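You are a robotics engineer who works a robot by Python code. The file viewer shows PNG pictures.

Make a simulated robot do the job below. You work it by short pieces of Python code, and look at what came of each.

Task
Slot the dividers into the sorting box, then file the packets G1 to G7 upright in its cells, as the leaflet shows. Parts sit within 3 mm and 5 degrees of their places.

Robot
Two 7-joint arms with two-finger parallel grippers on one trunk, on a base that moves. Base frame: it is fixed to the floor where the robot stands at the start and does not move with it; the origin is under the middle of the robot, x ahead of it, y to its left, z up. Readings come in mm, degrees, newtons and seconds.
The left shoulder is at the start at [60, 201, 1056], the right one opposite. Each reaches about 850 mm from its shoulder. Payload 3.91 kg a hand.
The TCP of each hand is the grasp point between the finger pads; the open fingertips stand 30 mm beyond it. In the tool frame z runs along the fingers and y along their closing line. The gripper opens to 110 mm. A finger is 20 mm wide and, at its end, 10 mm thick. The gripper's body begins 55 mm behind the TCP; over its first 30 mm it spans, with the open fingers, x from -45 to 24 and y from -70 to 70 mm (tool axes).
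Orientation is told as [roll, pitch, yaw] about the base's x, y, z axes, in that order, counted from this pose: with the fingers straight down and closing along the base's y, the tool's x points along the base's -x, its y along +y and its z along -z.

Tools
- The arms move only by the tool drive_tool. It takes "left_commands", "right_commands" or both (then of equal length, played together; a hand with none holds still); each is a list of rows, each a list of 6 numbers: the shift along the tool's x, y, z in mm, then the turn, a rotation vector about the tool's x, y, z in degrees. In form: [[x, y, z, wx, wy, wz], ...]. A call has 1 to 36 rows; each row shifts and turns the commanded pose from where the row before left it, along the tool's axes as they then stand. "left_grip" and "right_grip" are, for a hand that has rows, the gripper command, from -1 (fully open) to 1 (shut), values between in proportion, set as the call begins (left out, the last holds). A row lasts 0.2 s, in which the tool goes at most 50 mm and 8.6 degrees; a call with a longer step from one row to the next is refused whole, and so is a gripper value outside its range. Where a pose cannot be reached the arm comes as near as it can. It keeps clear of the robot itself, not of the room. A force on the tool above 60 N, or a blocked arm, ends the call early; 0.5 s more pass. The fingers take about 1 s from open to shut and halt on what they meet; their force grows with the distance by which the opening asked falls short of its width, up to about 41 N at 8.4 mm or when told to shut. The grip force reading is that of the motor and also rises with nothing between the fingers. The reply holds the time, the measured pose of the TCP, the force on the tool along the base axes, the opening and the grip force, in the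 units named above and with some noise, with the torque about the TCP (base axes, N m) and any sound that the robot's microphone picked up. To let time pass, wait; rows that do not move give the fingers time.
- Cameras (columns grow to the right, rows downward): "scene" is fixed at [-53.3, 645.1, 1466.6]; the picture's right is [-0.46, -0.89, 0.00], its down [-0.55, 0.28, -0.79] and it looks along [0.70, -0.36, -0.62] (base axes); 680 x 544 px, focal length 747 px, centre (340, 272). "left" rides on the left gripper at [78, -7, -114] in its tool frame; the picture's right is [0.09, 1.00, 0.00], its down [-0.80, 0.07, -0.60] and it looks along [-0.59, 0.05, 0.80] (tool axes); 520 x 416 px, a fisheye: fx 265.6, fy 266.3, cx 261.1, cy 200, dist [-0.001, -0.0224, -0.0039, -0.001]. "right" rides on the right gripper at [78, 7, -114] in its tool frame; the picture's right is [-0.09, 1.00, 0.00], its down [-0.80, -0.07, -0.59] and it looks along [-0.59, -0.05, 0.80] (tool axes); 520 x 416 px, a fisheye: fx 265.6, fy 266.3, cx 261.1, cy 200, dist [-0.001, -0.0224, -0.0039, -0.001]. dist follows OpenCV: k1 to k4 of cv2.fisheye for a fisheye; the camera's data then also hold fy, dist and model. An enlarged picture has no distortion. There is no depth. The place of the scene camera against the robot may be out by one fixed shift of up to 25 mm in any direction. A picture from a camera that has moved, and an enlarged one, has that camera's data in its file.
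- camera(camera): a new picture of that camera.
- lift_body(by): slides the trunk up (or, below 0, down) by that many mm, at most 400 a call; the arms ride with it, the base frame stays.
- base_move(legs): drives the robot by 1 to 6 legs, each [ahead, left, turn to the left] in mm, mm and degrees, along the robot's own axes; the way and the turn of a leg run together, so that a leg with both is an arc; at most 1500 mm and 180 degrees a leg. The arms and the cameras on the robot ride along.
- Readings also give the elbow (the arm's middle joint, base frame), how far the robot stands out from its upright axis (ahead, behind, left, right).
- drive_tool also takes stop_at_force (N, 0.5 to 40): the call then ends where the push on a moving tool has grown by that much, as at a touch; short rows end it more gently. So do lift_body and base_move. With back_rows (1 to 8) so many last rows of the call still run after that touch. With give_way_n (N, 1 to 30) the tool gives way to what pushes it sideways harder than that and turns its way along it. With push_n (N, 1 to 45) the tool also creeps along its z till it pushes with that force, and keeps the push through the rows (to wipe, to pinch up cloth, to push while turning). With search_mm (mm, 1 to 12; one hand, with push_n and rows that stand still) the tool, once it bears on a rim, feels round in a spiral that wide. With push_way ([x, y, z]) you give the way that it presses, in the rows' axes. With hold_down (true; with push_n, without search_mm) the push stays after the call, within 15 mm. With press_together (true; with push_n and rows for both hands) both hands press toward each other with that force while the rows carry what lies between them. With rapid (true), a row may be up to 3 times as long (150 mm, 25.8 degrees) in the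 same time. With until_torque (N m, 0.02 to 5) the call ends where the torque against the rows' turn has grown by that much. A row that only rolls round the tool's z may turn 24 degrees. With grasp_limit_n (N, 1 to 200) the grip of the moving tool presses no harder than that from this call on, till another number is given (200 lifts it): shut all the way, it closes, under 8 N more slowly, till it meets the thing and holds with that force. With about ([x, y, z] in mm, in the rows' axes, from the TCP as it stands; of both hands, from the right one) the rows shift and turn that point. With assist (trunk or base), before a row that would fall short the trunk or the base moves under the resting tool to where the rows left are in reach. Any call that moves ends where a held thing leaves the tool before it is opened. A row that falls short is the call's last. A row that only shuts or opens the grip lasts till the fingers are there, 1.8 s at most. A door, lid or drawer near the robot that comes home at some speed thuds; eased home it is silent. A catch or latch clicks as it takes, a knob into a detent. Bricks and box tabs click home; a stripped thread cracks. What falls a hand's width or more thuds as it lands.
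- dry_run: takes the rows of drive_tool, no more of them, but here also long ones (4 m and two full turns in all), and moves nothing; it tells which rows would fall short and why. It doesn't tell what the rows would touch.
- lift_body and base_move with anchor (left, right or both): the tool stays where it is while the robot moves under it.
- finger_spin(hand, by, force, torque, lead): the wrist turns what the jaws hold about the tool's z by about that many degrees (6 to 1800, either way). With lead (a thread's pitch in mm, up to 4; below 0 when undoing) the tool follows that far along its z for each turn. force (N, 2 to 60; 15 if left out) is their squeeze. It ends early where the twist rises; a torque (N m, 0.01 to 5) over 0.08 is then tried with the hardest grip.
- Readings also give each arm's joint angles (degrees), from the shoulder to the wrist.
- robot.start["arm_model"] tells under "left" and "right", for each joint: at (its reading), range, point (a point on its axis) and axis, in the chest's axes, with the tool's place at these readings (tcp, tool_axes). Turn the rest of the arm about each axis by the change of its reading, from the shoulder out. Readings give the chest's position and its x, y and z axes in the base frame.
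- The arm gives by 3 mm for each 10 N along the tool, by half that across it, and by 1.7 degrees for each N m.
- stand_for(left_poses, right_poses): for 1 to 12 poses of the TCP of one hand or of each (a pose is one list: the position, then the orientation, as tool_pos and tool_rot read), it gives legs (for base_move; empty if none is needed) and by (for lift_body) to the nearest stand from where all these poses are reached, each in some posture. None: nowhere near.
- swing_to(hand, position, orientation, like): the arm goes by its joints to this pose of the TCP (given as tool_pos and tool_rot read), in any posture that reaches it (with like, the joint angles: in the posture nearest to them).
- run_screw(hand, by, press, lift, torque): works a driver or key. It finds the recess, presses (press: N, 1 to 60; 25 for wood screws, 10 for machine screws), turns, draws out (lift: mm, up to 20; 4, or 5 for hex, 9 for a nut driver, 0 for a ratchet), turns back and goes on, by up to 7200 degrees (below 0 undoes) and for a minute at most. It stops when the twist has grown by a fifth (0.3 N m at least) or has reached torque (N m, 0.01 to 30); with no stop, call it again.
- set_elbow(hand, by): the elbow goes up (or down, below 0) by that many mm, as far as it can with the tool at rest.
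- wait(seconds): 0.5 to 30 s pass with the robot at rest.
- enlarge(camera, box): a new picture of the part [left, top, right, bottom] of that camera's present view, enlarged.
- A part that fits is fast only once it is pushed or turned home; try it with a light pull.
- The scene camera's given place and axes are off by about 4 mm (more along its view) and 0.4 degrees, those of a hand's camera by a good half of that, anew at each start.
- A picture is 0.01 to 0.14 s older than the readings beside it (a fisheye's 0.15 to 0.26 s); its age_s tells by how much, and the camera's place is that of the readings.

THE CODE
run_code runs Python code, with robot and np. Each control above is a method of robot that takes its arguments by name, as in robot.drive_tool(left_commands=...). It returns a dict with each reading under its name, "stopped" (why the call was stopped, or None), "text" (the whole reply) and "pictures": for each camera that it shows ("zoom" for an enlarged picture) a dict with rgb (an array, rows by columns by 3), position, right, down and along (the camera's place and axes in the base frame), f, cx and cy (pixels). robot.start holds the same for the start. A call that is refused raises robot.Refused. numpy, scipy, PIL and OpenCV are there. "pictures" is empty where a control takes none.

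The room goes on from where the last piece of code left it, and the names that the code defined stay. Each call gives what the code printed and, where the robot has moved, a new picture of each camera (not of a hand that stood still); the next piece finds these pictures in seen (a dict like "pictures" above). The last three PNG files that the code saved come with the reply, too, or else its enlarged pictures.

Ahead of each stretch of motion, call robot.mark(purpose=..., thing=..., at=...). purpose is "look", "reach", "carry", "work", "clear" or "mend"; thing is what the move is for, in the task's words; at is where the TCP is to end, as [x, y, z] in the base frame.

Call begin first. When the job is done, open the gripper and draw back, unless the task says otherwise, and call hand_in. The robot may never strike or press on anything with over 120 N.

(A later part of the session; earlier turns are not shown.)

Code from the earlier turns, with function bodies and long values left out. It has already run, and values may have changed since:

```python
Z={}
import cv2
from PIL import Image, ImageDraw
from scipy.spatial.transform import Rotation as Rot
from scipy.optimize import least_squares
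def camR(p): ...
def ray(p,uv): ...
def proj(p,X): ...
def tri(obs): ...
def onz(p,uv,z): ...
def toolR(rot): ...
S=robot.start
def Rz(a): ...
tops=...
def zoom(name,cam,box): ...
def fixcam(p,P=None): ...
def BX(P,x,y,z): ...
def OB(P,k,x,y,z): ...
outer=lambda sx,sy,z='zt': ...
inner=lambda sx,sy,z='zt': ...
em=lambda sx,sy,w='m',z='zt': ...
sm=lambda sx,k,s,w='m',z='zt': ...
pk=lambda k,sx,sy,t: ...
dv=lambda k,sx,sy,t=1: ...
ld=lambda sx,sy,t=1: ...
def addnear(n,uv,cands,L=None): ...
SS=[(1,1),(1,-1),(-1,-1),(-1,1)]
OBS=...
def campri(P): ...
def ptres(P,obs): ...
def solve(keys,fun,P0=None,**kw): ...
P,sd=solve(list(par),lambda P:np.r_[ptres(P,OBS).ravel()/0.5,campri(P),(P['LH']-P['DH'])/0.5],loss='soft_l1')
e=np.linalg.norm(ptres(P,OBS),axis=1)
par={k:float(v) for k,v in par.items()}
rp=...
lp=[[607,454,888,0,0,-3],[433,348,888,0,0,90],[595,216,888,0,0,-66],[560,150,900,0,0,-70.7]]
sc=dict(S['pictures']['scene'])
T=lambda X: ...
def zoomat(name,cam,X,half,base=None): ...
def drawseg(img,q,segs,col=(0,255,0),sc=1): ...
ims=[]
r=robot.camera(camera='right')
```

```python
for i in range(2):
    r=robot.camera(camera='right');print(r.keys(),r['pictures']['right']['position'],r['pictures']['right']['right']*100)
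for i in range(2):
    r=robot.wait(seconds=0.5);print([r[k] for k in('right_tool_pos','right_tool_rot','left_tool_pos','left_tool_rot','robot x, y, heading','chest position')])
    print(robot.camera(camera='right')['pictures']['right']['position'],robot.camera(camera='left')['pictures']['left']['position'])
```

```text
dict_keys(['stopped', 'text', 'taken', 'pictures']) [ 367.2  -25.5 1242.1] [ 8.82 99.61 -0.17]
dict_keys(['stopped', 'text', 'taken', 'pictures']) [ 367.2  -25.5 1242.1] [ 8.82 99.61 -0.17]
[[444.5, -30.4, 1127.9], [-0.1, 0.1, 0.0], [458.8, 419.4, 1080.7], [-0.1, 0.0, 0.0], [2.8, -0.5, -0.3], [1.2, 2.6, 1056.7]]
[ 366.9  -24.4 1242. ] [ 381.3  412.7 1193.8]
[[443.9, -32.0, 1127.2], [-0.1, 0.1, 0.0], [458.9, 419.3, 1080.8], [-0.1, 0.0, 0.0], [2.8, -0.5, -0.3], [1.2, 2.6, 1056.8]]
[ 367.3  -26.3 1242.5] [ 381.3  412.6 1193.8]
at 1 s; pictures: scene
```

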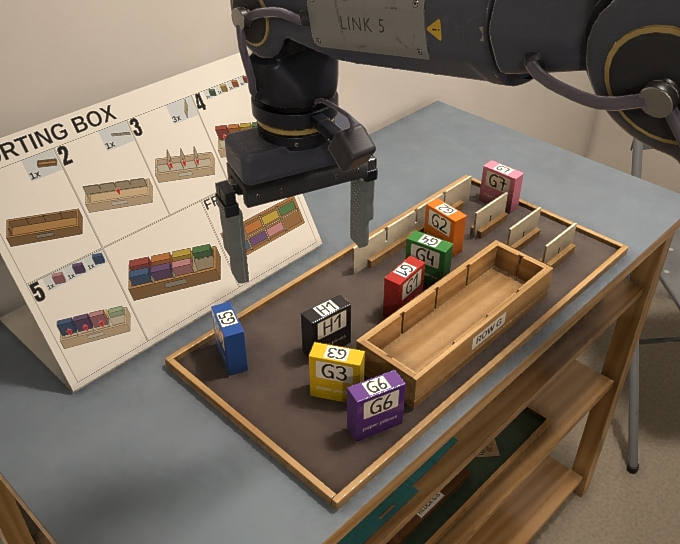

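```python
robot.mark(purpose='reach',thing='long divider',at=[538,136,1128])
r=robot.base_move(legs=[[110,0,19.5]])
print(r['text'])
```

```text
time: 2.8
left_tool_pos: [404.8, 566.9, 1079.5]
left_tool_rot: [-0.2, 0.2, 19.3]
left_force: [0.1, 0.2, 0.1]
left_torque: [0.01, 0.03, 0.0]
left_opening: 110.1
left_grip_force: 0.1
left_joint angles: [14.1, 18.3, -4.5, 77.5, -17.9, 78.4, -15.6]
left_elbow: [151.1, 386.7, 1351.1]
right_tool_pos: [538.4, 136.5, 1128.2]
right_tool_rot: [-0.1, 0.2, 19.3]
right_force: [0.1, 0.4, -0.1]
right_torque: [0.04, 0.0, 0.02]
right_opening: 109.9
right_grip_force: 0.0
right_joint angles: [-29.7, 28.7, 5.9, 78.9, -19.2, 84.8, 39.0]
right_elbow: [374.3, -129.7, 1363.0]
trunk travel left (down, up): [-500.0, 90.0]
robot x, y, heading: [112.1, 20.7, 19.2]
stands out: [506.0, 287.0, 489.0, 300.0]
chest position: [110.7, 20.7, 1055.3]
chest axes: [[0.9436, 0.3309, -0.0021], [-0.3309, 0.9437, -0.0009], [0.0017, 0.0015, 1.0]]
at 3 s; pictures: scene, right, left
```

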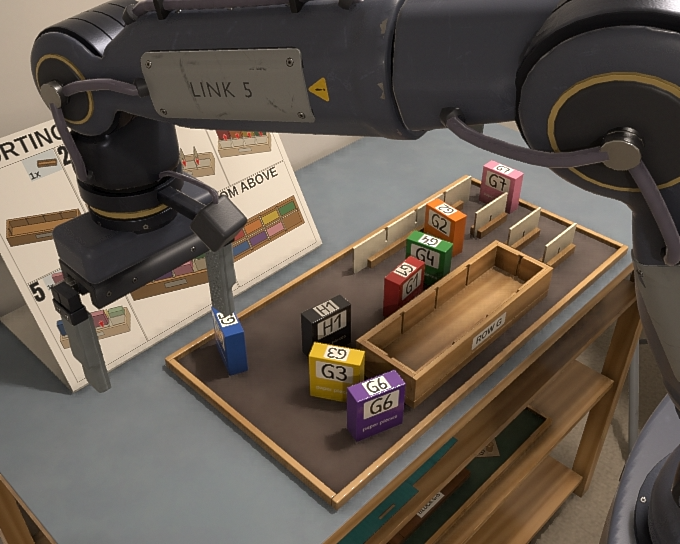

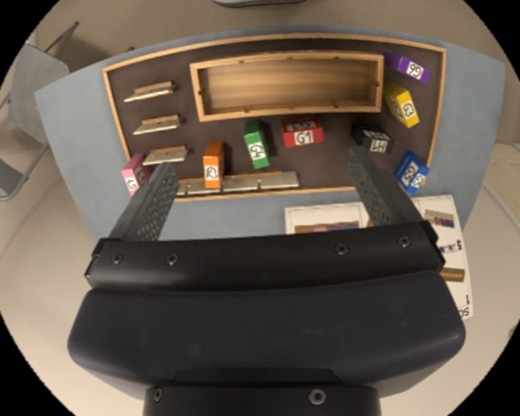

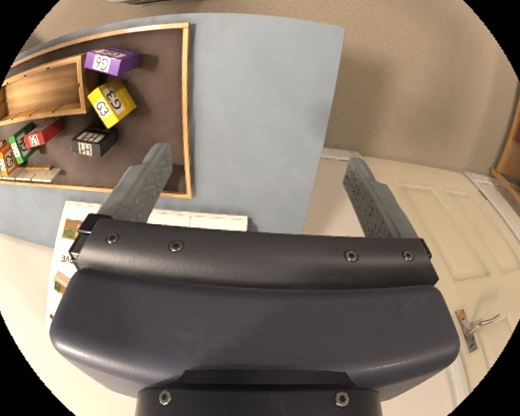

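```python
last=r
VIEW=[1]
for k in Z: Z[k]['view']=Z[k]['cam']+'_0'
def zoom(name,cam,box):
    p=robot.enlarge(camera=cam,box=[float(b) for b in box])['pictures']['zoom'];p['cam']=cam;p['view']=cam+'_%d'%(VIEW[0] if cam!='scene' else 0);Z[name]=p;return p
def fixcam(p,P=None):
    P=P or par
    c=p['cam'];e=np.array([P[c+str(i)] for i in range(6)])
    v=p.get('view','');d=np.array([P.get(v+'_'+str(i),0.) for i in range(6)])
    R=camR(p);q=dict(p);R2=Rot.from_rotvec(np.radians(d[3:])).as_matrix()@R@Rot.from_rotvec(np.radians(e[3:])).as_matrix()
    q['position']=np.array(p['position'])+R@e[:3]+d[:3];q['right'],q['down'],q['along']=R2.T
    return q
PK=['G1','G2','G3','G4','G5','G6','G7','H1']
def wire(P):
    s=[]
    def loop(fs):
        p=[f(P) for f in fs];s.extend(zip(p,p[1:]+p[:1]))
    loop([outer(*a) for a in SS]);loop([inner(*a) for a in SS])
    for k in PK: loop([pk(k,a,b,1) for a,b in SS])
    for k in('D1','D2','D3'): loop([dv(k,a,b) for a,b in SS])
    loop([ld(a,b) for a,b in SS])
    return s
def ov(name,segs=None):
    im=Z[name]['rgb'].copy();drawseg(im,fixcam(Z[name]),wire(par) if segs is None else segs);return im
def save(ims,fn,n=2):
    h=max(i.shape[0] for i in ims);w=max(i.shape[1] for i in ims)
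    ims=[np.pad(i,((0,h-i.shape[0]),(0,w-i.shape[1]),(0,0))) for i in ims]
    n=min(n,len(ims))
    while len(ims)%n: ims.append(ims[0]*0)
    Image.fromarray(np.vstack([np.hstack(ims[i:i+n]) for i in range(0,len(ims),n)])).save(fn)
zoom('leaf','scene',[195,120,335,262]);save([Z['leaf']['rgb']],'b.png')
zoom('a1','right',[185,40,285,140]);zoom('a2','right',[290,35,390,135]);zoom('a3','right',[115,75,235,195]);zoom('a4','right',[230,105,330,205])
save([ov(k) for k in('a1','a2','a3','a4')],'a.png')
```

```text
at 3 s; pictures: b.png, a.png
```

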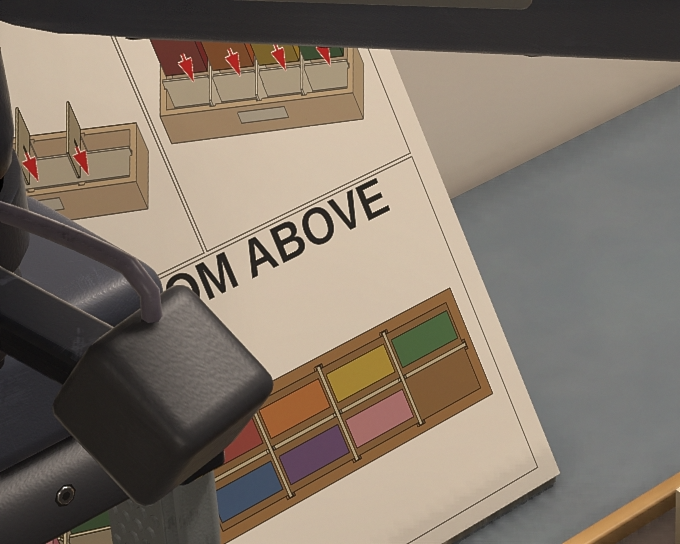

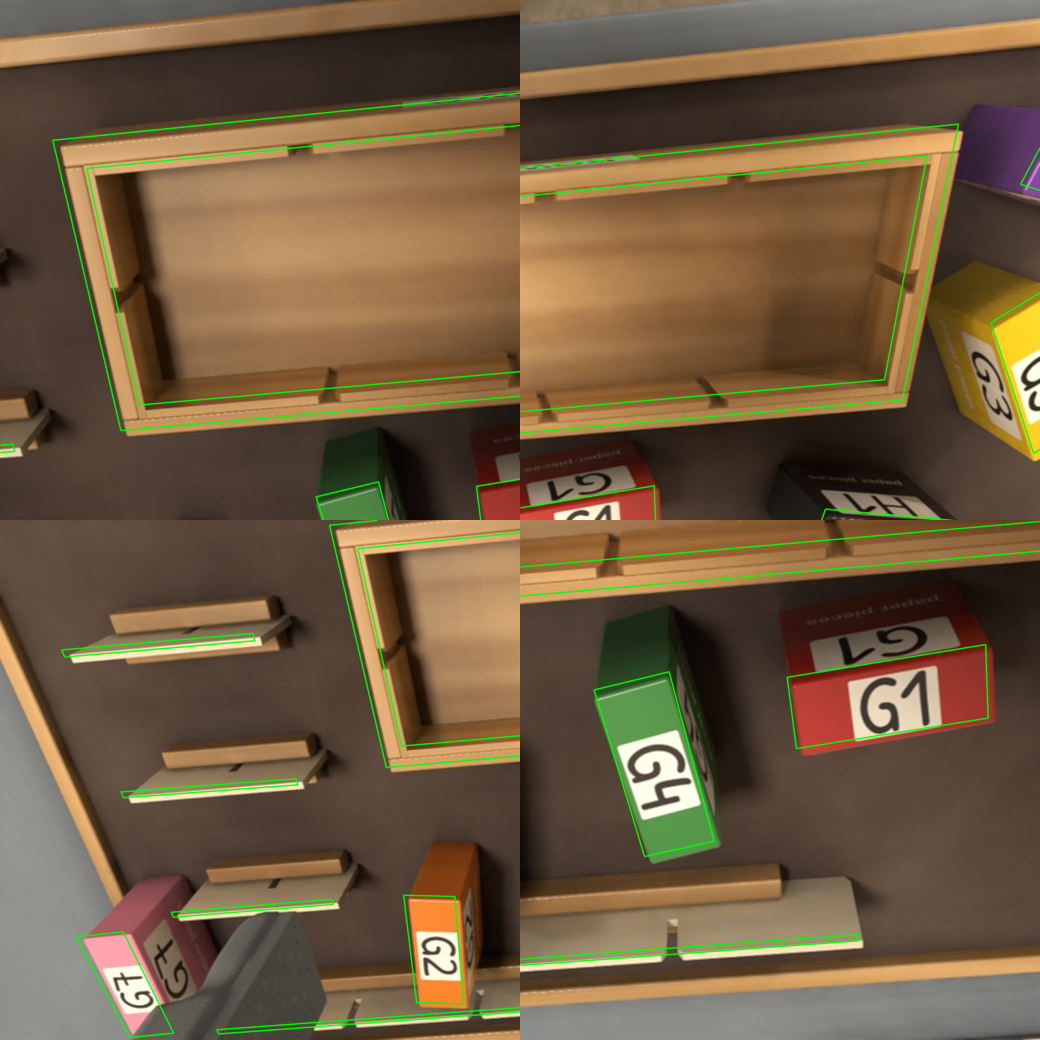

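```python
from scipy.ndimage import map_coordinates, gaussian_filter1d
def orth(M): u,s,vt=np.linalg.svd(M);return u@vt
MNT={'left':(np.array([78,-6.9,-114.]),orth(np.array([[0.0884,0.9961,0],[-0.8013,0.0712,-0.594],[-0.5917,0.0524,0.8044]]).T)),
     'right':(np.array([78,6.9,-114.]),orth(np.array([[-0.0884,0.9961,0],[-0.8013,-0.0712,-0.594],[-0.5917,-0.0524,0.8044]]).T))}
def toolfromcam(p):
    t,M=MNT[p['cam']];R=camR(p)@M.T;return np.array(p['position'])-R@t,R
def rpy(R): return Rot.from_matrix(R@np.diag([-1.,1,-1])).as_euler('xyz',degrees=True)
for h in('left','right'):
    p=dict(seen[h]);p['cam']=h;t,R=toolfromcam(p);print(h,t,rpy(R),last[h+'_tool_pos'],last[h+'_tool_rot'])
def intool(p):
    q=dict(p);t,M=MNT[p['cam']];q['position']=t;q['right'],q['down'],q['along']=M.T;q['view']='none';return q
par.update(fx=10.,fy=0.,fz=30.)
FOBS=[]
for n,s,a,b in [('fright-1',-1,(307,115),(362,284)),('fright1',1,(151,129),(129,310)),('fleft-1',-1,(329,107),(353,285)),('fleft1',1,(196,93),(138,266))]:
    Z['T'+n]=intool(Z[n])
    FOBS+=[('T'+n,a,(lambda s:lambda P:np.array([P['fx'],s*(55+P['fy']),P['fz']]))(s)),('T'+n,b,(lambda s:lambda P:np.array([-P['fx'],s*(55+P['fy']),P['fz']]))(s))]
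OBS+=[('a1',(61,146),outer(-1,-1)),('a1',(127,436),outer(1,-1)),('a1',(96,174),inner(-1,-1)),('a1',(145,410),inner(1,-1)),('a1',(289,156),sm(-1,-1,-1)),('a1',(314,153),sm(-1,-1,1)),
('a2',(444,131),outer(-1,1)),('a2',(385,406),outer(1,1)),('a2',(411,163),inner(-1,1)),('a2',(370,385),inner(1,1)),
('a3',(72,139),dv('D3',-1,0)),('a3',(262,122),dv('D3',1,0)),('a3',(131,280),dv('D2',-1,0)),('a3',(304,267),dv('D2',1,0)),('a3',(179,398),dv('D1',-1,0)),('a3',(339,387),dv('D1',1,0)),('a4',(343,424),ld(1,0))]
def addview(v):
    for i in range(6): par.setdefault(v+'_'+str(i),0.)
for v in('left_0','right_0','right_1','left_1'): addview(v)
def viewpri(P):
    return [P[k]/((0.6 if k[-1] in '012' else 0.05)*(2 if '_0_' in k else 1)) for k in P if k.count('_')==2]
def genpri(P): return [(P['fx']-10)/0.3,P['fy']/0.2,(P['fz']-30)/0.4]
P,sd=solve(list(par),lambda P:np.r_[ptres(P,OBS).ravel()/0.5,ptres(P,FOBS).ravel()/0.2,campri(P),viewpri(P),genpri(P),(P['LH']-P['DH'])/0.5],loss='soft_l1')
def show(P,sd,keys=None): print('  '.join('%s %.2f(%.2f)'%(k,P[k],sd.get(k,0)) for k in (keys or sd)))
show(P,sd)
e=np.linalg.norm(ptres(P,OBS),axis=1);print(e.mean(),[(OBS[i][:2],round(e[i],1)) for i in np.where(e>1.0)[0]],np.linalg.norm(ptres(P,FOBS),axis=1))
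par=P
```

```text
left [ 404.06  565.86 1078.4 ] [-0.18  0.13 19.38] [404.8, 566.9, 1079.5] [-0.2, 0.2, 19.3]
right [ 539.97  136.53 1127.81] [-0.1   0.15 19.34] [538.4, 136.5, 1128.2] [-0.1, 0.2, 19.3]
z0 803.35(2.37)  bx 525.56(1.08)  by 176.63(0.82)  ba 19.25(0.12)  Lo 286.77(1.34)  Wo 92.53(0.54)  Li 269.36(1.27)  Wi 75.35(0.43)  zt 852.55(2.10)  zf 817.39(2.26)  m 7.95(0.30)  g 3.83(0.51)  p 68.00(0.36)  PL 58.97(0.36)  PW 23.39(0.23)  PH 65.13(0.46)  DL 80.04(0.53)  DT 2.73(0.29)  DH 45.41(0.62)  LL 273.97(1.59)  LH 45.55(0.64)  G6x 433.80(1.00)  G6y 348.94(1.07)  G6a 90.24(0.37)  G3x 497.01(1.12)  G3y 365.47(1.13)  G3a 49.47(0.48)  G5x 609.69(1.55)  G5y 456.80(1.52)  G5a -3.21(0.37)  H1x 573.49(1.35)  H1y 342.30(1.09)  H1a 99.17(0.52)  G1x 597.60(1.56)  G1y 217.10(0.97)  G1a 114.26(0.74)  G4x 637.52(1.67)  G4y 154.58(1.10)  G4a 28.42(1.24)  G2x 693.87(1.88)  G2y 91.04(1.21)  G2a 12.91(0.67)  G7x 751.10(2.17)  G7y -52.70(1.71)  G7a 21.17(0.60)  D1x 703.93(1.87)  D1y -0.00(1.39)  D1a 109.18(0.35)  D2x 647.25(1.61)  D2y -19.73(1.43)  D2a 108.67(0.32)  D3x 590.50(1.38)  D3y -39.61(1.49)  D3a 108.87(0.31)  LDx 738.67(1.97)  LDy 113.05(1.15)  LDa 109.33(0.18)  scene0 7.48(2.25)  scene1 -1.84(2.22)  scene2 4.24(3.43)  scene3 0.02(0.11)  scene4 -0.49(0.14)  scene5 -0.45(0.09)  left0 0.34(0.52)  left1 -0.03(0.59)  left2 2.35(0.73)  left3 -0.01(0.19)  left4 0.08(0.16)  left5 0.05(0.10)  right0 -0.15(0.49)  right1 -1.55(0.60)  right2 -0.15(0.73)  right3 0.17(0.18)  right4 -0.07(0.15)  right5 -0.09(0.10)  fx 9.74(0.10)  fy 0.07(0.21)  fz 29.92(0.40)  left_0_0 0.48(1.00)  left_0_1 0.22(1.15)  left_0_2 -1.24(1.17)  left_0_3 0.03(0.10)  left_0_4 0.01(0.09)  left_0_5 -0.01(0.09)  right_0_0 0.63(0.97)  right_0_1 1.08(1.23)  right_0_2 0.52(0.94)  right_0_3 0.05(0.10)  right_0_4 -0.06(0.10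)  right_0_5 0.01(0.08)  right_1_0 -0.28(0.62)  right_1_1 -0.26(0.62)  right_1_2 0.10(0.56)  right_1_3 -0.02(0.05)  right_1_4 0.01(0.05)  right_1_5 -0.00(0.05)  left_1_0 0.00(0.60)  left_1_1 0.00(0.60)  left_1_2 0.00(0.60)  left_1_3 0.00(0.05)  left_1_4 0.00(0.05)  left_1_5 0.00(0.05)
0.4130523895711811 [(('b1', (184, 272)), np.float64(1.1)), (('l1', (174, 333)), np.float64(1.6)), (('l1', (251, 418)), np.float64(1.2)), (('r1', (394, 287)), np.float64(1.1)), (('l2', (340, 421)), np.float64(1.5)), (('l2', (201, 376)), np.float64(1.1)), (('box', (241, 111)), np.float64(1.2)), (('box', (186, 42)), np.float64(1.1)), (('box', (326, 55)), np.float64(1.7))] [0.11 0.14 0.28 0.36 0.15 0.19 0.05 0.05]
at 3 s; pictures: none, as the robot has not moved
```

```python
def cub_edges(x,y,z0,z1,top=True,vert=True):
    c=[(a*x,b*y) for a,b in SS];E=[]
    if top: E+=[[(*c[i],z1),(*c[(i+1)%4],z1)] for i in range(4)]
    if vert: E+=[[(*c[i],z0),(*c[i],z1)] for i in range(4)]
    return E
def otype(k): return 'box' if k[0]=='b' else 'pk' if k[0] in 'GH' else 'ld' if k[0]=='L' else 'dv'
def opose(P,k):
    R=Rz(P[k+'a'])
    if k+'r' in P: R=R@Rot.from_euler('xy',[P[k+'r'],P[k+'p']],degrees=True).as_matrix()
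    z=0. if k[0]=='b' else P.get(k+'z',P['z0'])
    return np.array([P[k+'x'],P[k+'y'],z]),R
def ledges(P,k):
    t=otype(k)
    if t=='box':
        E=cub_edges(P['Wo']/2,P['Lo']/2,P['z0'],P['zt'])
        w,l,m,p,zt,zf,g=P['Wi']/2,P['Li']/2,P['m']/2,P['p'],P['zt'],P['zf'],P['g']/2
        for s in(1,-1):
            for a,b in((-l,-p-m),(-p+m,-m),(m,p-m),(p+m,l)): E.append([(s*w,a,zt),(s*w,b,zt)])
            for a,b in((-w,-m),(m,w)): E.append([(a,s*l,zt),(b,s*l,zt)])
            for u in(1,-1):
                E.append([(u*g,s*l,zf+2),(u*g,s*l,zt-4)])
                for j in(-1,0,1): E.append([(s*w,j*p+u*g,zf+2),(s*w,j*p+u*g,zt-4)])
    elif t=='pk': E=cub_edges(P['PL']/2,P['PW']/2,4,P['PH'])
    elif t=='dv':
        E=cub_edges(P['DL']/2,P['DT']/2,16,P['DH'],top=False)+[[(-P['DL']/2,s*P['DT']/2,P['DH']),(P['DL']/2,s*P['DT']/2,P['DH'])] for s in(1,-1)]
    else:
        l,p=P['LL']/2,P['p'];E=cub_edges(l,P['DT']/2,6,P['LH'],top=False)
        for s in(1,-1):
            for a,b in((-l,-p-4),(-p+4,-4),(4,p-4),(p+4,l)): E.append([(a,s*P['DT']/2,P['LH']),(b,s*P['DT']/2,P['LH'])])
            for j in(-1,0,1):
                for u in(1,-1): E.append([(j*p+u*P['n']/2,s*P['DT']/2,P['LH']-21),(j*p+u*P['n']/2,s*P['DT']/2,P['LH']-3)])
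    return np.array(E,float)
def wedges(P,k):
    t,R=opose(P,k);return ledges(P,k)@R.T+t
def occl(P,k):
    t,R=opose(P,k);ty=otype(k)
    if ty=='box':
        a,b,c,d=P['Wo']/2,P['Lo']/2,P['Wi']/2,P['Li']/2
        L=[((c,-b,P['z0']),(a,b,P['zt'])),((-a,-b,P['z0']),(-c,b,P['zt'])),((-a,d,P['z0']),(a,b,P['zt'])),((-a,-b,P['z0']),(a,-d,P['zt'])),((-a,-b,P['z0']),(a,b,P['zf']))]
    elif ty=='pk': L=[((-P['PL']/2,-P['PW']/2,0),(P['PL']/2,P['PW']/2,P['PH']))]
    else:
        l=P['DL' if ty=='dv' else 'LL']/2;L=[((-l,-P['DT']/2,0),(l,P['DT']/2,P['DH' if ty=='dv' else 'LH']))]
    return [(t,R,np.array(a)+.1,np.array(b)-.1) for a,b in L]
def handocc(t,R,op):
    o=op/2-2
    L=[((-12.5,o,-60),(12.5,o+14,32.5)),((-12.5,-o-14,-60),(12.5,-o,32.5)),((-14,o,-60),(14,o+21,3)),((-14,-o-21,-60),(14,-o,3)),((-48,-85,-140),(27,85,-52))]
    return [(t,R,np.array(a,float),np.array(b,float)) for a,b in L]
def hidden(o,X,occ):
    h=np.zeros(len(X),bool)
    for t,R,lo,hi in occ:
        a=(o-t)@R;d=(X-t)@R-a;d[np.abs(d)<1e-9]=1e-9
        t1=(lo-a)/d;t2=(hi-a)/d;tn=np.minimum(t1,t2).max(1);tf=np.maximum(t1,t2).min(1)
        h|=(tn<tf)&(tn<1)&(tf>0)
    return h
par['n']=3.8
PRESENT=['b','LD','D1','D2','D3']+PK
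def tag(p,r):
    p['objs']=list(PRESENT);p['hands']=[(np.array(r[h+'_tool_pos']),toolR(r[h+'_tool_rot']),r[h+'_opening']) for h in('left','right')]
for k in Z: tag(Z[k],last if Z[k]['view'].endswith('_1') else S)
_zoom=zoom
def zoom(name,cam,box):
    p=_zoom(name,cam,box);tag(p,last);return p
def measure(name,P=None,rng=1.2,objs=None,step=14,minc=2.0):
    P=P or par;p=Z[name];q=fixcam(p,P);H,W=p['rgb'].shape[:2];img=p['rgb'].astype(np.float32)
    occ=sum([occl(P,k) for k in p['objs']],[])+sum([handocc(*h) for h in p['hands']],[])
    out=[]
    for k in (objs or p['objs']):
        for i,(a,b) in enumerate(wedges(P,k)):
            if min((a-q['position'])@q['along'],(b-q['position'])@q['along'])<20: continue
            Ln=np.linalg.norm(b-a);ab=proj(q,[a,b]);l=np.linalg.norm(ab[1]-ab[0])
            if l<14: continue
            n=int(np.clip(l/step,1,Ln/4));mg=max(2.0/Ln,6/l)
            if mg>=0.5: continue
            X=a+np.outer(mg+(1-2*mg)*(np.arange(n)+.5)/n,b-a);uv=proj(q,X)
            ok=(uv[:,0]>10)&(uv[:,0]<W-10)&(uv[:,1]>10)&(uv[:,1]<H-10)&~hidden(q['position'],X,occ)
            tv=(ab[1]-ab[0])/l;nv=np.array([-tv[1],tv[0]])
            for x,c in zip(X[ok],uv[ok]):
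                d0=ray(q,c)[1];mmpp=np.linalg.norm(ray(q,c+nv)[1]-d0)*np.linalg.norm(x-q['position'])
                R_=max(rng/mmpp,2.0);s=np.arange(-R_-3,R_+3.01,0.25)
                g=c+s[:,None,None]*nv+np.arange(-4,5)[None,:,None]*tv-0.5
                pr=np.stack([map_coordinates(img[...,ch],[g[...,1],g[...,0]],order=1,mode='nearest').mean(1) for ch in range(3)],1)
                gr=np.linalg.norm(gaussian_filter1d(pr,3,axis=0,order=1,mode='nearest'),axis=1)*4
                pkk=[j for j in range(1,len(s)-1) if gr[j]>=gr[j-1] and gr[j]>gr[j+1] and abs(s[j])<=R_ and gr[j]>minc*1.7]
                if not pkk: continue
                j=max(pkk,key=lambda j:np.sqrt(gr[j])*np.exp(-.7*(s[j]/R_)**2))
                dd=0.25*0.5*(gr[j-1]-gr[j+1])/(gr[j-1]-2*gr[j]+gr[j+1])
                out.append((k,i,c+(s[j]+dd)*nv,mmpp))
    return out
def pack(M):
    D={}
    for n,ms in M.items():
        p=Z[n]
        for k in set(m[0] for m in ms):
            mm=[m for m in ms if m[0]==k];idx=np.array([m[1] for m in mm]);uv=np.array([m[2] for m in mm])
            d=np.c_[(uv[:,0]-p['cx'])/p['f'],(uv[:,1]-p['cy'])/p['f'],np.ones(len(uv))];d/=np.linalg.norm(d,axis=1)[:,None]
            cnt=np.bincount(idx)[idx];sig=np.hypot(0.12,0.4*np.array([m[3] for m in mm]))*np.sqrt(cnt)**0.8*(1.6 if otype(k)=='pk' else 1)
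            D[(n,k)]=(idx,d,sig)
    return D
def edgeres(P,D,raw=False):
    E={k:wedges(P,k) for k in set(a[1] for a in D)};Q={}
    for n in set(a[0] for a in D):
        q=fixcam(Z[n],P);Q[n]=(q['position'],np.array([q['right'],q['down'],q['along']]))
    out=[]
    for (n,k),(idx,d,sig) in D.items():
        o,Rt=Q[n];e=E[k][idx];c=np.cross(d@Rt,e[:,1]-e[:,0]);r=((e[:,0]-o)*c).sum(1)/np.linalg.norm(c,axis=1)
        out.append(r if raw else r/np.sqrt(np.sqrt(1+(r/0.3)**2))/sig)
    return np.concatenate(out)
def ovm(name,ms,P=None):
    P=P or par;im=Z[name]['rgb'].copy();q=fixcam(Z[name],P)
    E={k:wedges(P,k) for k in set(m[0] for m in ms)}
    drawseg(im,q,[E[k][i] for k,i in set(m[:2] for m in ms)])
    for m in ms: cv2.circle(im,tuple(np.round((m[2]-.5)*16).astype(int)),20,(255,0,255),-1,cv2.LINE_AA,4)
    return im
zoom('a5','right',[345,50,445,150]);zoom('a6','right',[160,130,250,220]);zoom('c1','left',[55,40,175,160]);zoom('c2','left',[5,45,95,135]);zoom('c3','left',[0,105,90,195])
USE=['box','div','long','r1','r2','l1','p1','p2','l2','b1','b2','l3','a1','a2','a3','a4','a5','a6','c1','c2','c3']
import time
def bigfit(keys=None,extra=lambda P:[],nfev=8):
    global par
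    D=pack(MEAS)
    P,sd=solve(keys or list(par),lambda P:np.r_[edgeres(P,D),ptres(P,OBS).ravel()/2.0,ptres(P,FOBS).ravel()/0.2,campri(P),viewpri(P),genpri(P),(P['LH']-P['DH'])/0.2,extra(P)],max_nfev=nfev,x_scale='jac')
    par=P;r=edgeres(P,D,True);print(len(r),'median',np.median(np.abs(r)));return sd
t0=time.time()
for rng in(1.3,0.8):
    MEAS={n:measure(n,rng=rng) for n in USE};sd=bigfit(nfev=4);print(time.time()-t0)
show(par,sd)
save([ovm(n,MEAS[n]) for n in('a1','a3','a4','c1')],'a.png')
```

```text
4454 median 0.07511373955605921
6.791673898696899
4485 median 0.07417765194881619
13.25728440284729
z0 803.46(1.37)  bx 525.83(0.60)  by 176.76(0.50)  ba 19.15(0.06)  Lo 287.13(0.54)  Wo 92.88(0.18)  Li 269.36(0.50)  Wi 75.13(0.15)  zt 852.78(1.03)  zf 817.53(1.46)  m 7.96(1.08)  g 4.14(0.07)  p 68.10(0.14)  PL 59.64(0.13)  PW 23.62(0.08)  PH 65.03(0.82)  DL 79.91(0.25)  DT 3.17(0.04)  DH 45.46(0.82)  LL 274.17(0.57)  LH 45.45(0.82)  G6x 434.61(0.52)  G6y 348.97(0.45)  G6a 90.01(0.18)  G3x 498.06(0.56)  G3y 365.34(0.45)  G3a 48.87(0.20)  G5x 611.01(0.72)  G5y 456.97(0.55)  G5a -3.41(0.23)  H1x 574.39(0.64)  H1y 342.25(0.46)  H1a 100.57(0.25)  G1x 597.44(0.66)  G1y 216.99(0.49)  G1a 115.69(0.19)  G4x 637.79(0.73)  G4y 154.11(0.56)  G4a 29.50(0.28)  G2x 694.22(0.83)  G2y 90.74(0.65)  G2a 12.48(0.21)  G7x 750.70(0.99)  G7y -52.65(0.90)  G7a 20.65(0.41)  D1x 703.80(0.89)  D1y 0.08(0.79)  D1a 109.10(0.13)  D2x 647.11(0.82)  D2y -19.70(0.80)  D2a 109.13(0.12)  D3x 590.35(0.76)  D3y -39.43(0.82)  D3a 109.14(0.11)  LDx 738.74(0.89)  LDy 113.08(0.65)  LDa 109.14(0.07)  scene0 6.90(0.93)  scene1 -3.67(0.79)  scene2 3.83(1.26)  scene3 -0.06(0.03)  scene4 -0.47(0.06)  scene5 -0.38(0.04)  left0 0.55(0.22)  left1 -0.21(0.34)  left2 2.14(0.65)  left3 -0.09(0.08)  left4 0.02(0.06)  left5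 0.03(0.06)  right0 -0.28(0.25)  right1 -1.63(0.32)  right2 -0.19(0.65)  right3 0.14(0.07)  right4 -0.03(0.07)  right5 -0.04(0.06)  fx 9.78(0.08)  fy 0.10(0.18)  fz 29.89(0.39)  left_0_0 0.94(0.57)  left_0_1 0.65(0.52)  left_0_2 -1.51(0.54)  left_0_3 -0.01(0.06)  left_0_4 0.02(0.08)  left_0_5 0.01(0.05)  right_0_0 1.24(0.66)  right_0_1 1.33(0.77)  right_0_2 -0.74(0.60)  right_0_3 0.07(0.07)  right_0_4 -0.02(0.07)  right_0_5 -0.04(0.05)  right_1_0 -0.32(0.47)  right_1_1 -0.35(0.51)  right_1_2 0.21(0.45)  right_1_3 -0.01(0.05)  right_1_4 0.01(0.05)  right_1_5 -0.00(0.04)  left_1_0 -0.23(0.49)  left_1_1 -0.13(0.56)  left_1_2 0.35(0.47)  left_1_3 0.01(0.05)  left_1_4 -0.00(0.05)  left_1_5 -0.01(0.04)  n 3.96(0.11)
at 3 s; pictures: a.png
```

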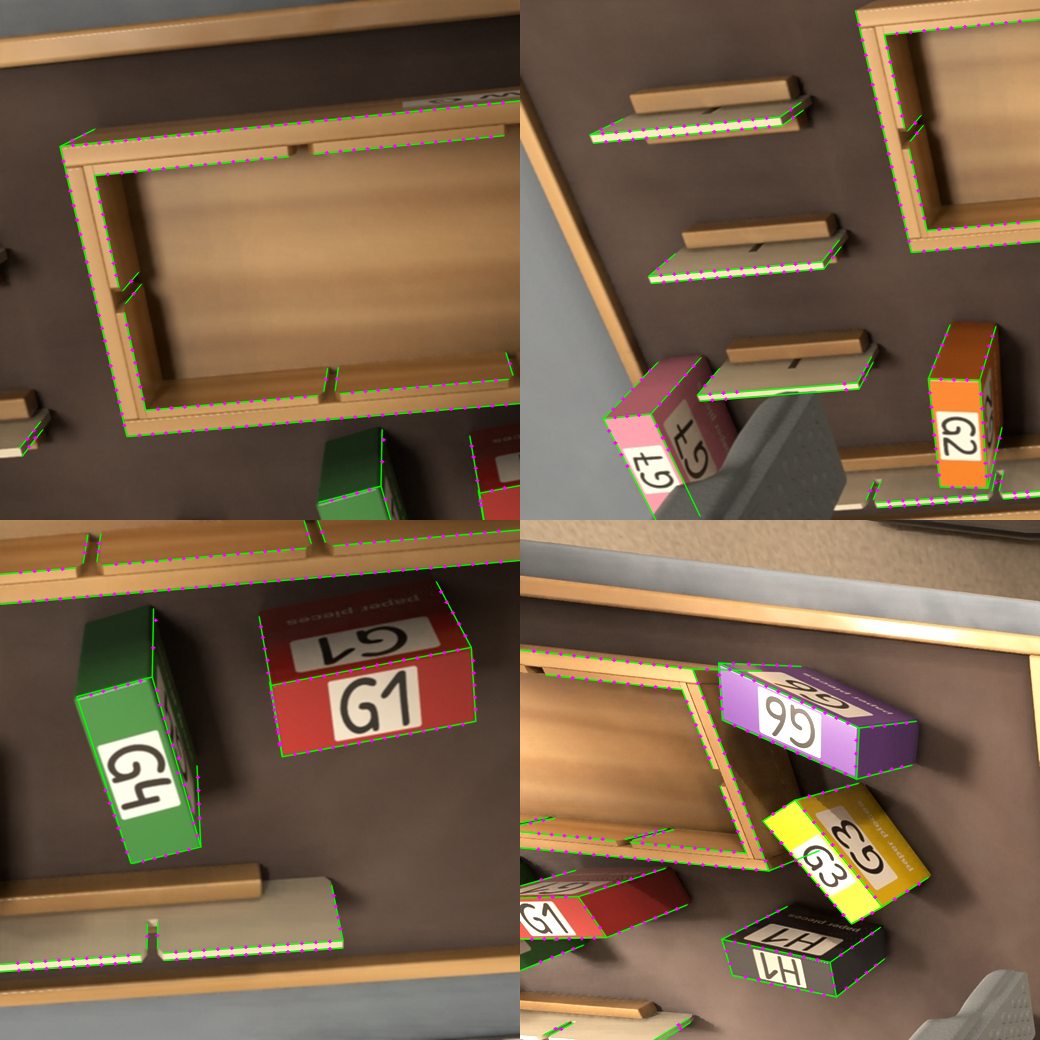

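```python
from scipy.spatial.transform import Slerp
def Ryaw(a): return toolR([0,0,a])
POSE={}
def updpose(r):
    global last
    last=r;VIEW[0]+=1
    for h in('left','right'):
        t=np.array(r[h+'_tool_pos']);R=toolR(r[h+'_tool_rot'])
        if h in r.get('pictures',{}):
            p=dict(r['pictures'][h]);p['cam']=h;t2,R2=toolfromcam(p);t=(t+t2)/2;R=orth(R+2*R2)
        POSE[h]=(t,R)
def path(start,wps,yaw=None,Rend=None,turn=(0,1),vmax=40,wmax=8.0,acc=14,rad=30,vend=None):
    p0,R0=start;pts=[np.array(p0,float)]+[np.array(w,float) for w in wps];dense=[pts[0]]
    for i in range(1,len(pts)-1):
        a,b,c=pts[i-1:i+2];la,lc=np.linalg.norm(b-a),np.linalg.norm(c-b)
        rr=rad[i-1] if hasattr(rad,'__len__') else rad
        ri,ro=rr if hasattr(rr,'__len__') else (rr,rr)
        s=b+(a-b)/la*min(ri,la*(1 if i==1 else .5));e=b+(c-b)/lc*min(ro,lc*(1 if i==len(pts)-2 else .5))
        dense+=[(1-t)**2*s+2*t*(1-t)*b+t*t*e for t in np.linspace(0,1,20)]
    dense=np.array(dense+[pts[-1]]);sl=np.r_[0,np.cumsum(np.linalg.norm(np.diff(dense,axis=0),axis=1)+1e-9)];L=sl[-1]
    u=np.linspace(0,1,601);X=np.stack([np.interp(u*L,sl,dense[:,j]) for j in range(3)],1)
    y0=rpy(R0)[2]
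    if Rend is None: Rend=R0 if yaw is None else Ryaw(yaw)
    dy=(yaw-y0) if yaw is not None else (rpy(Rend)[2]-y0+180)%360-180
    rest=Rot.from_matrix((Rz(dy)@R0).T@Rend).as_rotvec()
    t0,t1=turn
    if t1>1 or t1<=0: t0,t1=t0/L,(t1/L if t1>1 else 1+t1/L)
    f=np.clip((u-t0)/(t1-t0),0,1);f=0.6*f+0.4*(3*f**2-2*f**3)
    ang=np.hypot(dy,np.degrees(np.linalg.norm(rest)))
    c=np.r_[0,np.cumsum(((L/600)**4+(np.diff(f)*ang*vmax/wmax)**4)**.25)];Lc=c[-1]
    for n in range(1,200):
        k=np.arange(n);v=np.minimum(vmax,np.minimum(acc*(k+.7),(vend or acc)*(n-1-k+.6)))
        if v.sum()>=Lc: break
    cs=np.cumsum(v)/v.sum()*Lc;rows=[];pc,Rc=pts[0],R0
    for cc in cs:
        x=np.array([np.interp(cc,c,X[:,j]) for j in range(3)]);ff=np.interp(cc,c,f)
        R=Rz(dy*ff)@R0@Rot.from_rotvec(rest*ff).as_matrix()
        rows.append([float(a) for a in np.r_[Rc.T@(x-pc),np.degrees(Rot.from_matrix(Rc.T@R).as_rotvec())]]);pc,Rc=x,R
    return rows
def brief(r,h):
    print('t',r['time'],h,r[h+'_tool_pos'],r[h+'_tool_rot'],'F',r[h+'_force'],'T',r[h+'_torque'],'open',r[h+'_opening'],r[h+'_grip_force'],'stopped:',r['stopped'],{k:v for k,v in r.items() if k not in S and k!='pictures'})
def gop(mm): return float(1-mm/55)
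def drive(h,rows,grip=None,**kw):
    a={h+'_commands':rows}
    if grip is not None: a[h+'_grip']=grip
    r=robot.drive_tool(**a,**kw);updpose(r);brief(r,h);return r
def fl(x): return [round(float(a),1) for a in x]
v=VIEW[0];rr=dict(last);rr['pictures']=seen;updpose(rr);VIEW[0]=v
T=lambda X:Rz(-par['ba'])@X
for uv in[(75,392),(322,243)]: print(T(onz(fixcam(Z['sc0']),uv,800)))
gLD=OB(par,'LD',22,0,par['LH']+10)
rows=path(POSE['right'],[gLD+[0,0,110],gLD+[0,0,48]],yaw=par['LDa'],turn=(0,.95),rad=50)
print(gLD,len(rows));print(np.array(rows))
print(robot.dry_run(right_commands=rows+[[0,0,48,0,0,0]])['text'])
```

```text
[819.14 398.18 800.  ]
[824.12 -23.62 800.  ]
[731.52 133.86 858.91] 15
[[ -5.89  -2.14   5.16   0.    -0.01  -1.59]
 [-13.03  -5.16  11.55   0.01  -0.01  -4.12]
 [-17.68  -8.51  16.17   0.01  -0.02  -6.91]
 [-15.59  -9.98  15.27   0.01  -0.03  -7.5 ]
 [-13.11 -11.05  14.16   0.01  -0.02  -7.59]
 [-11.   -12.1   13.51   0.01  -0.02  -7.63]
 [ -9.07 -13.13  13.19   0.    -0.02  -7.64]
 [ -7.2  -14.15  13.14   0.    -0.02  -7.65]
 [ -5.33 -15.2   13.33   0.    -0.02  -7.64]
 [ -3.36 -16.29  13.85  -0.    -0.02  -7.61]
 [ -1.11 -15.67  16.73  -0.    -0.02  -7.55]
 [  0.76 -12.5   21.89  -0.01  -0.02  -7.43]
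 [  1.27  -6.59  25.45  -0.01  -0.01  -6.47]
 [  0.3   -0.95  19.41  -0.    -0.    -2.49]
 [  0.    -0.     8.19   0.     0.     0.  ]]
every row is in reach
at 3 s; pictures: scene
```

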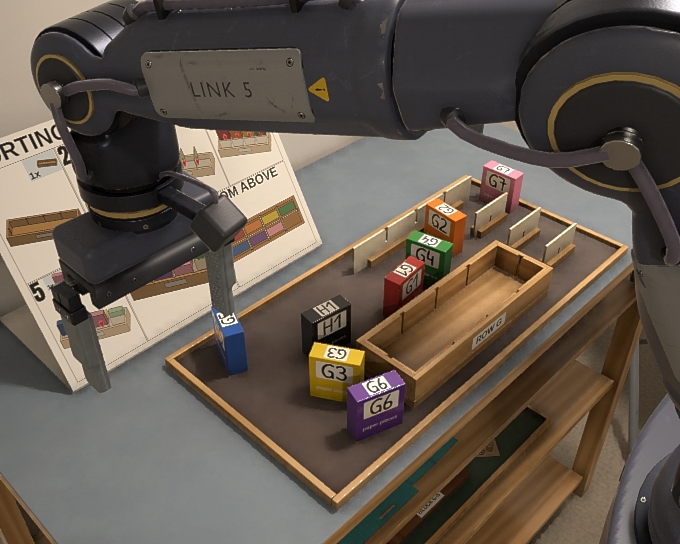

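```python
robot.mark(purpose='reach',thing='long divider',at=fl(gLD))
r=drive('right',rows,grip=gop(22));print(r['text'],r['pictures'].keys())
def zt_(name,cam,X,half):
    base=robot.camera(camera=cam)['pictures'][cam];base['cam']=cam
    return zoomat(name,cam,X,half,dict(fixcam(base)))
zt_('d1','right',OB(par,'LD',-15,0,45),60);zt_('d2','right',OB(par,'G2',-10,0,65),60);zt_('d3','right',BX(par,0,-70,853),55);zt_('d4','scene',gLD+[0,0,15],60)
save([ov(k) for k in('d1','d2','d3','d4')],'a.png')
```

```text
t 6.3 right [732.4, 132.8, 905.0] [0.2, 0.0, 109.4] F [-0.4, 0.3, 0.1] T [0.0, -0.03, 0.02] open 22.1 0.1 stopped: None {"right joints allow a turn about the tool's z of": [260.0, -120.0]}
time: 6.3
left_tool_pos: [404.5, 566.5, 1080.0]
left_tool_rot: [-0.2, 0.1, 19.3]
left_force: [0.5, -0.1, -0.1]
left_torque: [0.0, 0.01, 0.0]
left_opening: 110.1
left_grip_force: 0.1
left_joint angles: [14.2, 18.1, -4.5, 77.6, -17.9, 78.4, -15.6]
left_elbow: [151.1, 386.7, 1351.1]
right_tool_pos: [732.4, 132.8, 905.0]
right_tool_rot: [0.2, 0.0, 109.4]
right_force: [-0.4, 0.3, 0.1]
right_torque: [0.0, -0.03, 0.02]
right_opening: 22.1
right_grip_force: 0.1
right_joint angles: [-4.6, 62.7, 16.0, 55.1, -35.7, 71.9, -63.3]
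right_elbow: [527.5, -79.6, 1205.4]
right joints allow a turn about the tool's z of: [260.0, -120.0]
trunk travel left (down, up): [-500.0, 90.0]
robot x, y, heading: [112.1, 20.6, 19.2]
stands out: [682.0, 287.0, 489.0, 308.0]
chest position: [111.0, 20.6, 1055.4]
chest axes: [[0.9438, 0.3306, -0.0024], [-0.3306, 0.9438, -0.0007], [0.002, 0.0015, 1.0]] dict_keys([])
at 6 s; pictures: scene, right, a.png
```

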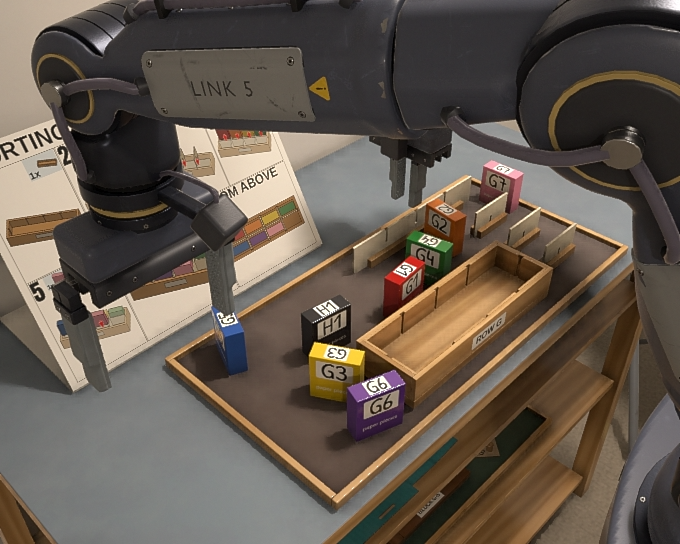

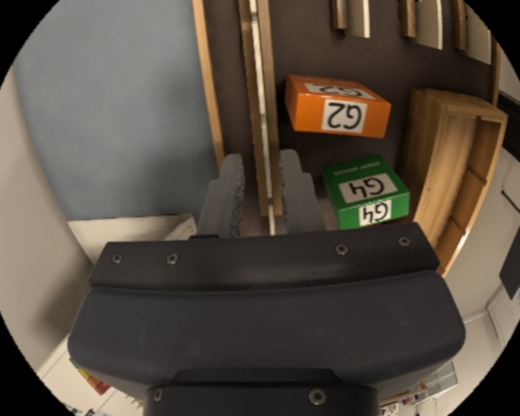

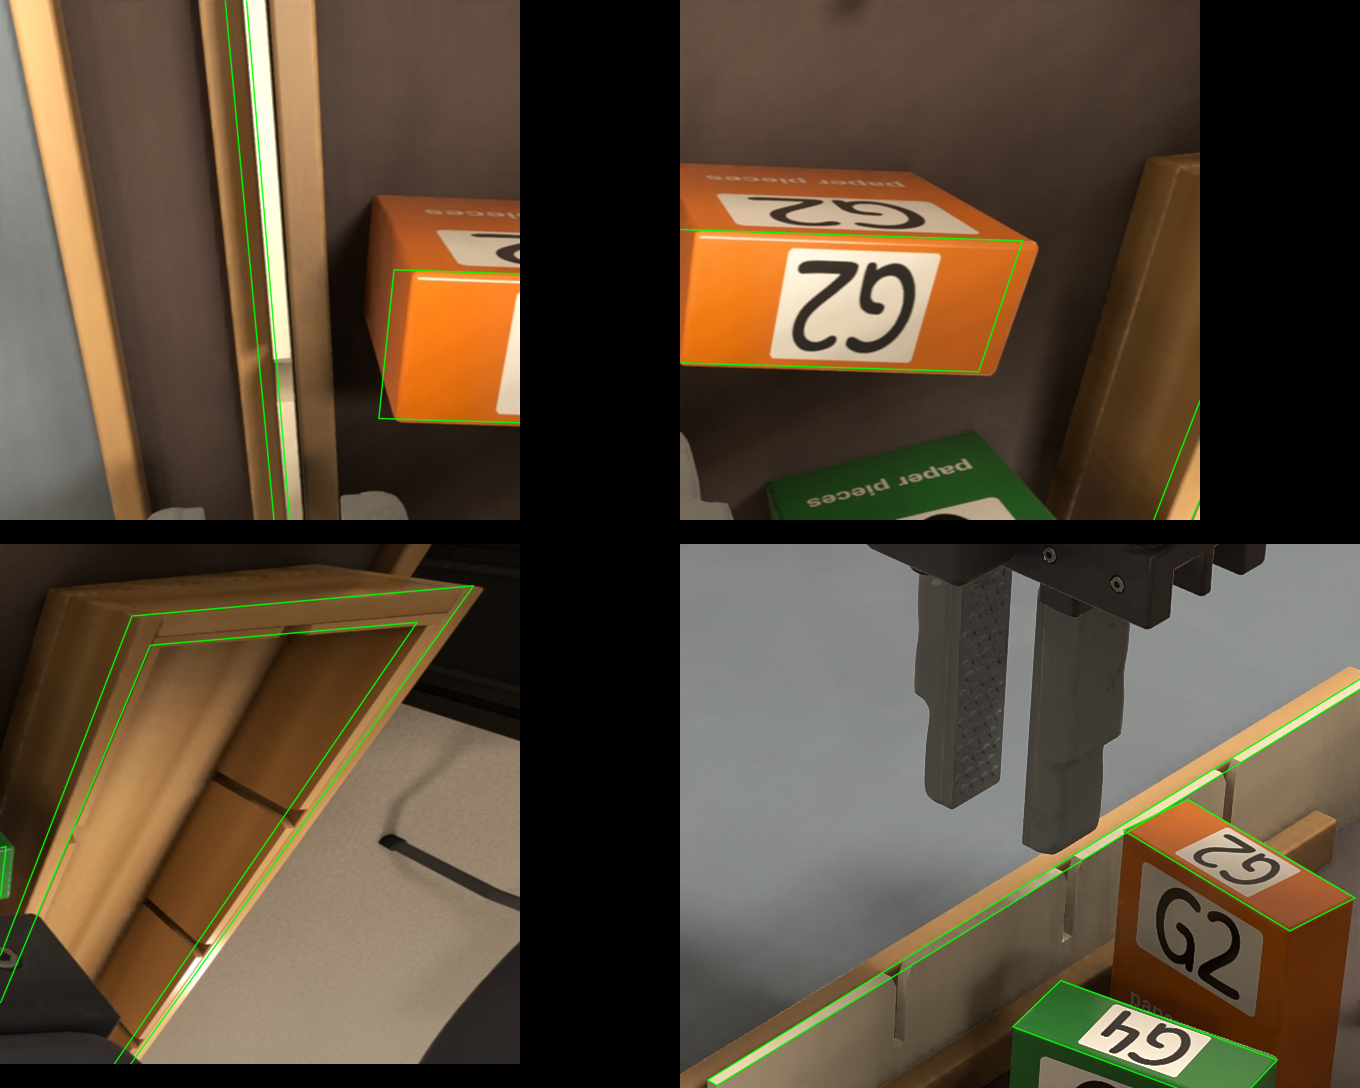

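```python
def viewpri(P): return [P[k]/(2.0 if k[-1] in '012' else 0.2) for k in P if k.count('_')==2]
def samples(name,P,objs=None,sp=4):
    p=Z[name];q=fixcam(p,P);H,W=p['rgb'].shape[:2]
    occ=sum([occl(P,k) for k in p['objs']],[])+sum([handocc(*h) for h in p['hands']],[]);Xs=[];Ns=[]
    for k in (objs or p['objs']):
        for a,b in wedges(P,k):
            if min((a-q['position'])@q['along'],(b-q['position'])@q['along'])<20: continue
            n=max(int(np.linalg.norm(b-a)/sp),1);X=a+np.outer((np.arange(n)+.5)/n,b-a);uv=proj(q,X);ab=proj(q,[a,b]);tv=ab[1]-ab[0];tv/=np.linalg.norm(tv)
            ok=(uv[:,0]>0)&(uv[:,0]<W)&(uv[:,1]>0)&(uv[:,1]<H)&~hidden(q['position'],X,occ)
            Xs+=list(X[ok]);Ns+=[[-tv[1],tv[0]]]*int(ok.sum())
    return q,np.array(Xs),np.array(Ns)
def gridsearch(names,objs=None,R=5,Rz_=4,st=0.6):
    g=np.arange(-R,R+.01,st);gz=np.arange(-Rz_,Rz_+.01,1.0);G=np.stack(np.meshgrid(g,g,gz,indexing='ij'),-1).reshape(-1,3);sc=np.zeros(len(G))
    for n in names:
        q,X,N=samples(n,par,objs)
        if len(X)==0: continue
        im=cv2.GaussianBlur(Z[n]['rgb'].astype(np.float32),(0,0),1.5);gx=cv2.Sobel(im,cv2.CV_32F,1,0)/8;gy=cv2.Sobel(im,cv2.CV_32F,0,1)/8;H,W=im.shape[:2]
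        uv=proj(q,(X[None]+G[:,None]).reshape(-1,3)).reshape(len(G),-1,2);u=np.clip(uv[...,0].astype(int),0,W-1);v=np.clip(uv[...,1].astype(int),0,H-1)
        m=np.linalg.norm(gx[v,u]*N[None,:,0,None].astype(np.float32)+gy[v,u]*N[None,:,1,None].astype(np.float32),axis=-1);sc+=np.sqrt(np.minimum(m,30)).sum(1)
    return G[np.argmax(sc)]
def truetool(name,P=None):
    P=P or par;p=Z[name];t,R=toolfromcam(p);v=p['view'];d=np.array([P.get(v+'_'+str(i),0.) for i in range(6)]);dR=Rot.from_rotvec(np.radians(d[3:])).as_matrix()
    return p['position']+d[:3]+dR@(t-p['position']),dR@R
OFF={'left':np.zeros(6),'right':np.zeros(6)}
def locate(names,objs=None,keep=True,R=5):
    global par
    v=Z[names[0]]['view'];h=Z[names[0]]['cam'];keys=[v+'_%d'%i for i in range(6)]
    for i in range(6): par[keys[i]]=OFF[h][i]
    d=gridsearch(names,objs,R=R)
    for i in range(3): par[keys[i]]-=d[i]
    for rng in(1.3,0.9,0.7):
        M={n:measure(n,rng=rng,objs=objs) for n in names};D=pack(M)
        par,sd=solve(keys,lambda P:np.r_[edgeres(P,D),[P[k]/(3 if i<3 else .25) for i,k in enumerate(keys)]],max_nfev=8)
    if keep: MEAS.update(M)
    e=edgeres(par,D,True);OFF[h]=np.array([par[k] for k in keys]);t,R=truetool(names[0]);POSE[h]=(t,R)
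    print('view',v,'off',OFF[h],'sd',np.array(list(sd.values())),'n',len(e),'med %.3f'%np.median(np.abs(e)),'tool',t,rpy(R));return M
zt_('d5','right',OB(par,'G4',0,0,55),55);zt_('d6','right',OB(par,'D2',35,0,45),70)
M=locate(['d1','d2','d3','d5','d6'])
sd=bigfit(nfev=5);show(par,sd)
print(truetool('d1')[0],rpy(truetool('d1')[1]))
zoom('d7','right',[215,135,305,225])
save([ovm(k,M[k]) for k in('d1','d3','d6')]+[Z['d7']['rgb']],'a.png')
```

```text
view right_2 off [ 2.86 -0.02 -0.86  0.08  0.02  0.01] sd [0.15 0.23 0.17 0.05 0.05 0.03] n 474 med 0.071 tool [735.15 133.69 905.61] [  0.18  -0.14 109.38]
4959 median 0.07327553457722438
z0 805.37(1.82)  bx 524.64(0.98)  by 176.67(0.94)  ba 19.12(0.10)  Lo 286.10(0.94)  Wo 92.55(0.31)  Li 268.36(0.89)  Wi 74.85(0.25)  zt 854.49(1.51)  zf 819.38(1.87)  m 7.93(1.08)  g 4.12(0.07)  p 67.84(0.23)  PL 59.44(0.20)  PW 23.50(0.10)  PH 64.80(0.83)  DL 79.66(0.29)  DT 3.18(0.04)  DH 45.37(0.82)  LL 273.11(0.93)  LH 45.33(0.82)  G6x 433.86(0.97)  G6y 348.31(1.03)  G6a 89.97(0.20)  G3x 497.09(0.98)  G3y 364.58(1.04)  G3a 48.84(0.21)  G5x 609.64(1.15)  G5y 455.79(1.22)  G5a -3.44(0.24)  H1x 573.12(1.04)  H1y 341.51(1.02)  H1a 100.55(0.26)  G1x 596.00(1.05)  G1y 216.71(0.95)  G1a 115.65(0.21)  G4x 636.14(1.12)  G4y 154.01(0.99)  G4a 29.58(0.29)  G2x 692.33(1.25)  G2y 90.89(1.08)  G2a 12.44(0.19)  G7x 748.62(1.45)  G7y -52.09(1.39)  G7a 20.55(0.41)  D1x 701.77(1.31)  D1y 0.58(1.24)  D1a 109.08(0.13)  D2x 645.25(1.22)  D2y -19.03(1.26)  D2a 109.13(0.13)  D3x 588.70(1.15)  D3y -38.62(1.28)  D3a 109.15(0.13)  LDx 736.68(1.34)  LDy 113.12(1.08)  LDa 109.10(0.11)  scene0 7.66(1.62)  scene1 -4.13(1.23)  scene2 5.60(2.51)  scene3 -0.05(0.03)  scene4 -0.44(0.08)  scene5 -0.35(0.07)  left0 0.55(0.41)  left1 -0.17(0.44)  left2 2.13(0.65)  left3 -0.08(0.13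)  left4 0.02(0.13)  left5 0.03(0.08)  right0 -0.25(0.38)  right1 -1.72(0.40)  right2 -0.19(0.65)  right3 0.11(0.11)  right4 -0.04(0.12)  right5 -0.05(0.08)  fx 9.78(0.08)  fy 0.09(0.18)  fz 29.89(0.39)  left_0_0 0.65(1.09)  left_0_1 -0.08(1.13)  left_0_2 -1.06(0.99)  left_0_3 -0.03(0.12)  left_0_4 0.05(0.14)  left_0_5 -0.03(0.11)  right_0_0 0.59(1.14)  right_0_1 1.85(1.27)  right_0_2 -0.65(1.02)  right_0_3 0.11(0.11)  right_0_4 -0.00(0.12)  right_0_5 -0.07(0.10)  right_1_0 -1.31(0.98)  right_1_1 -0.36(1.03)  right_1_2 0.49(0.95)  right_1_3 0.02(0.11)  right_1_4 0.03(0.11)  right_1_5 -0.04(0.10)  left_1_0 -0.65(1.18)  left_1_1 -1.54(1.37)  left_1_2 0.93(1.01)  left_1_3 0.05(0.12)  left_1_4 -0.03(0.13)  left_1_5 -0.05(0.11)  n 3.94(0.12)  right_2_0 0.67(1.37)  right_2_1 0.40(1.18)  right_2_2 0.31(1.07)  right_2_3 0.01(0.11)  right_2_4 0.01(0.11)  right_2_5 -0.03(0.10)
[733.03 133.98 906.68] [  0.2   -0.07 109.34]
at 6 s; pictures: a.png
```

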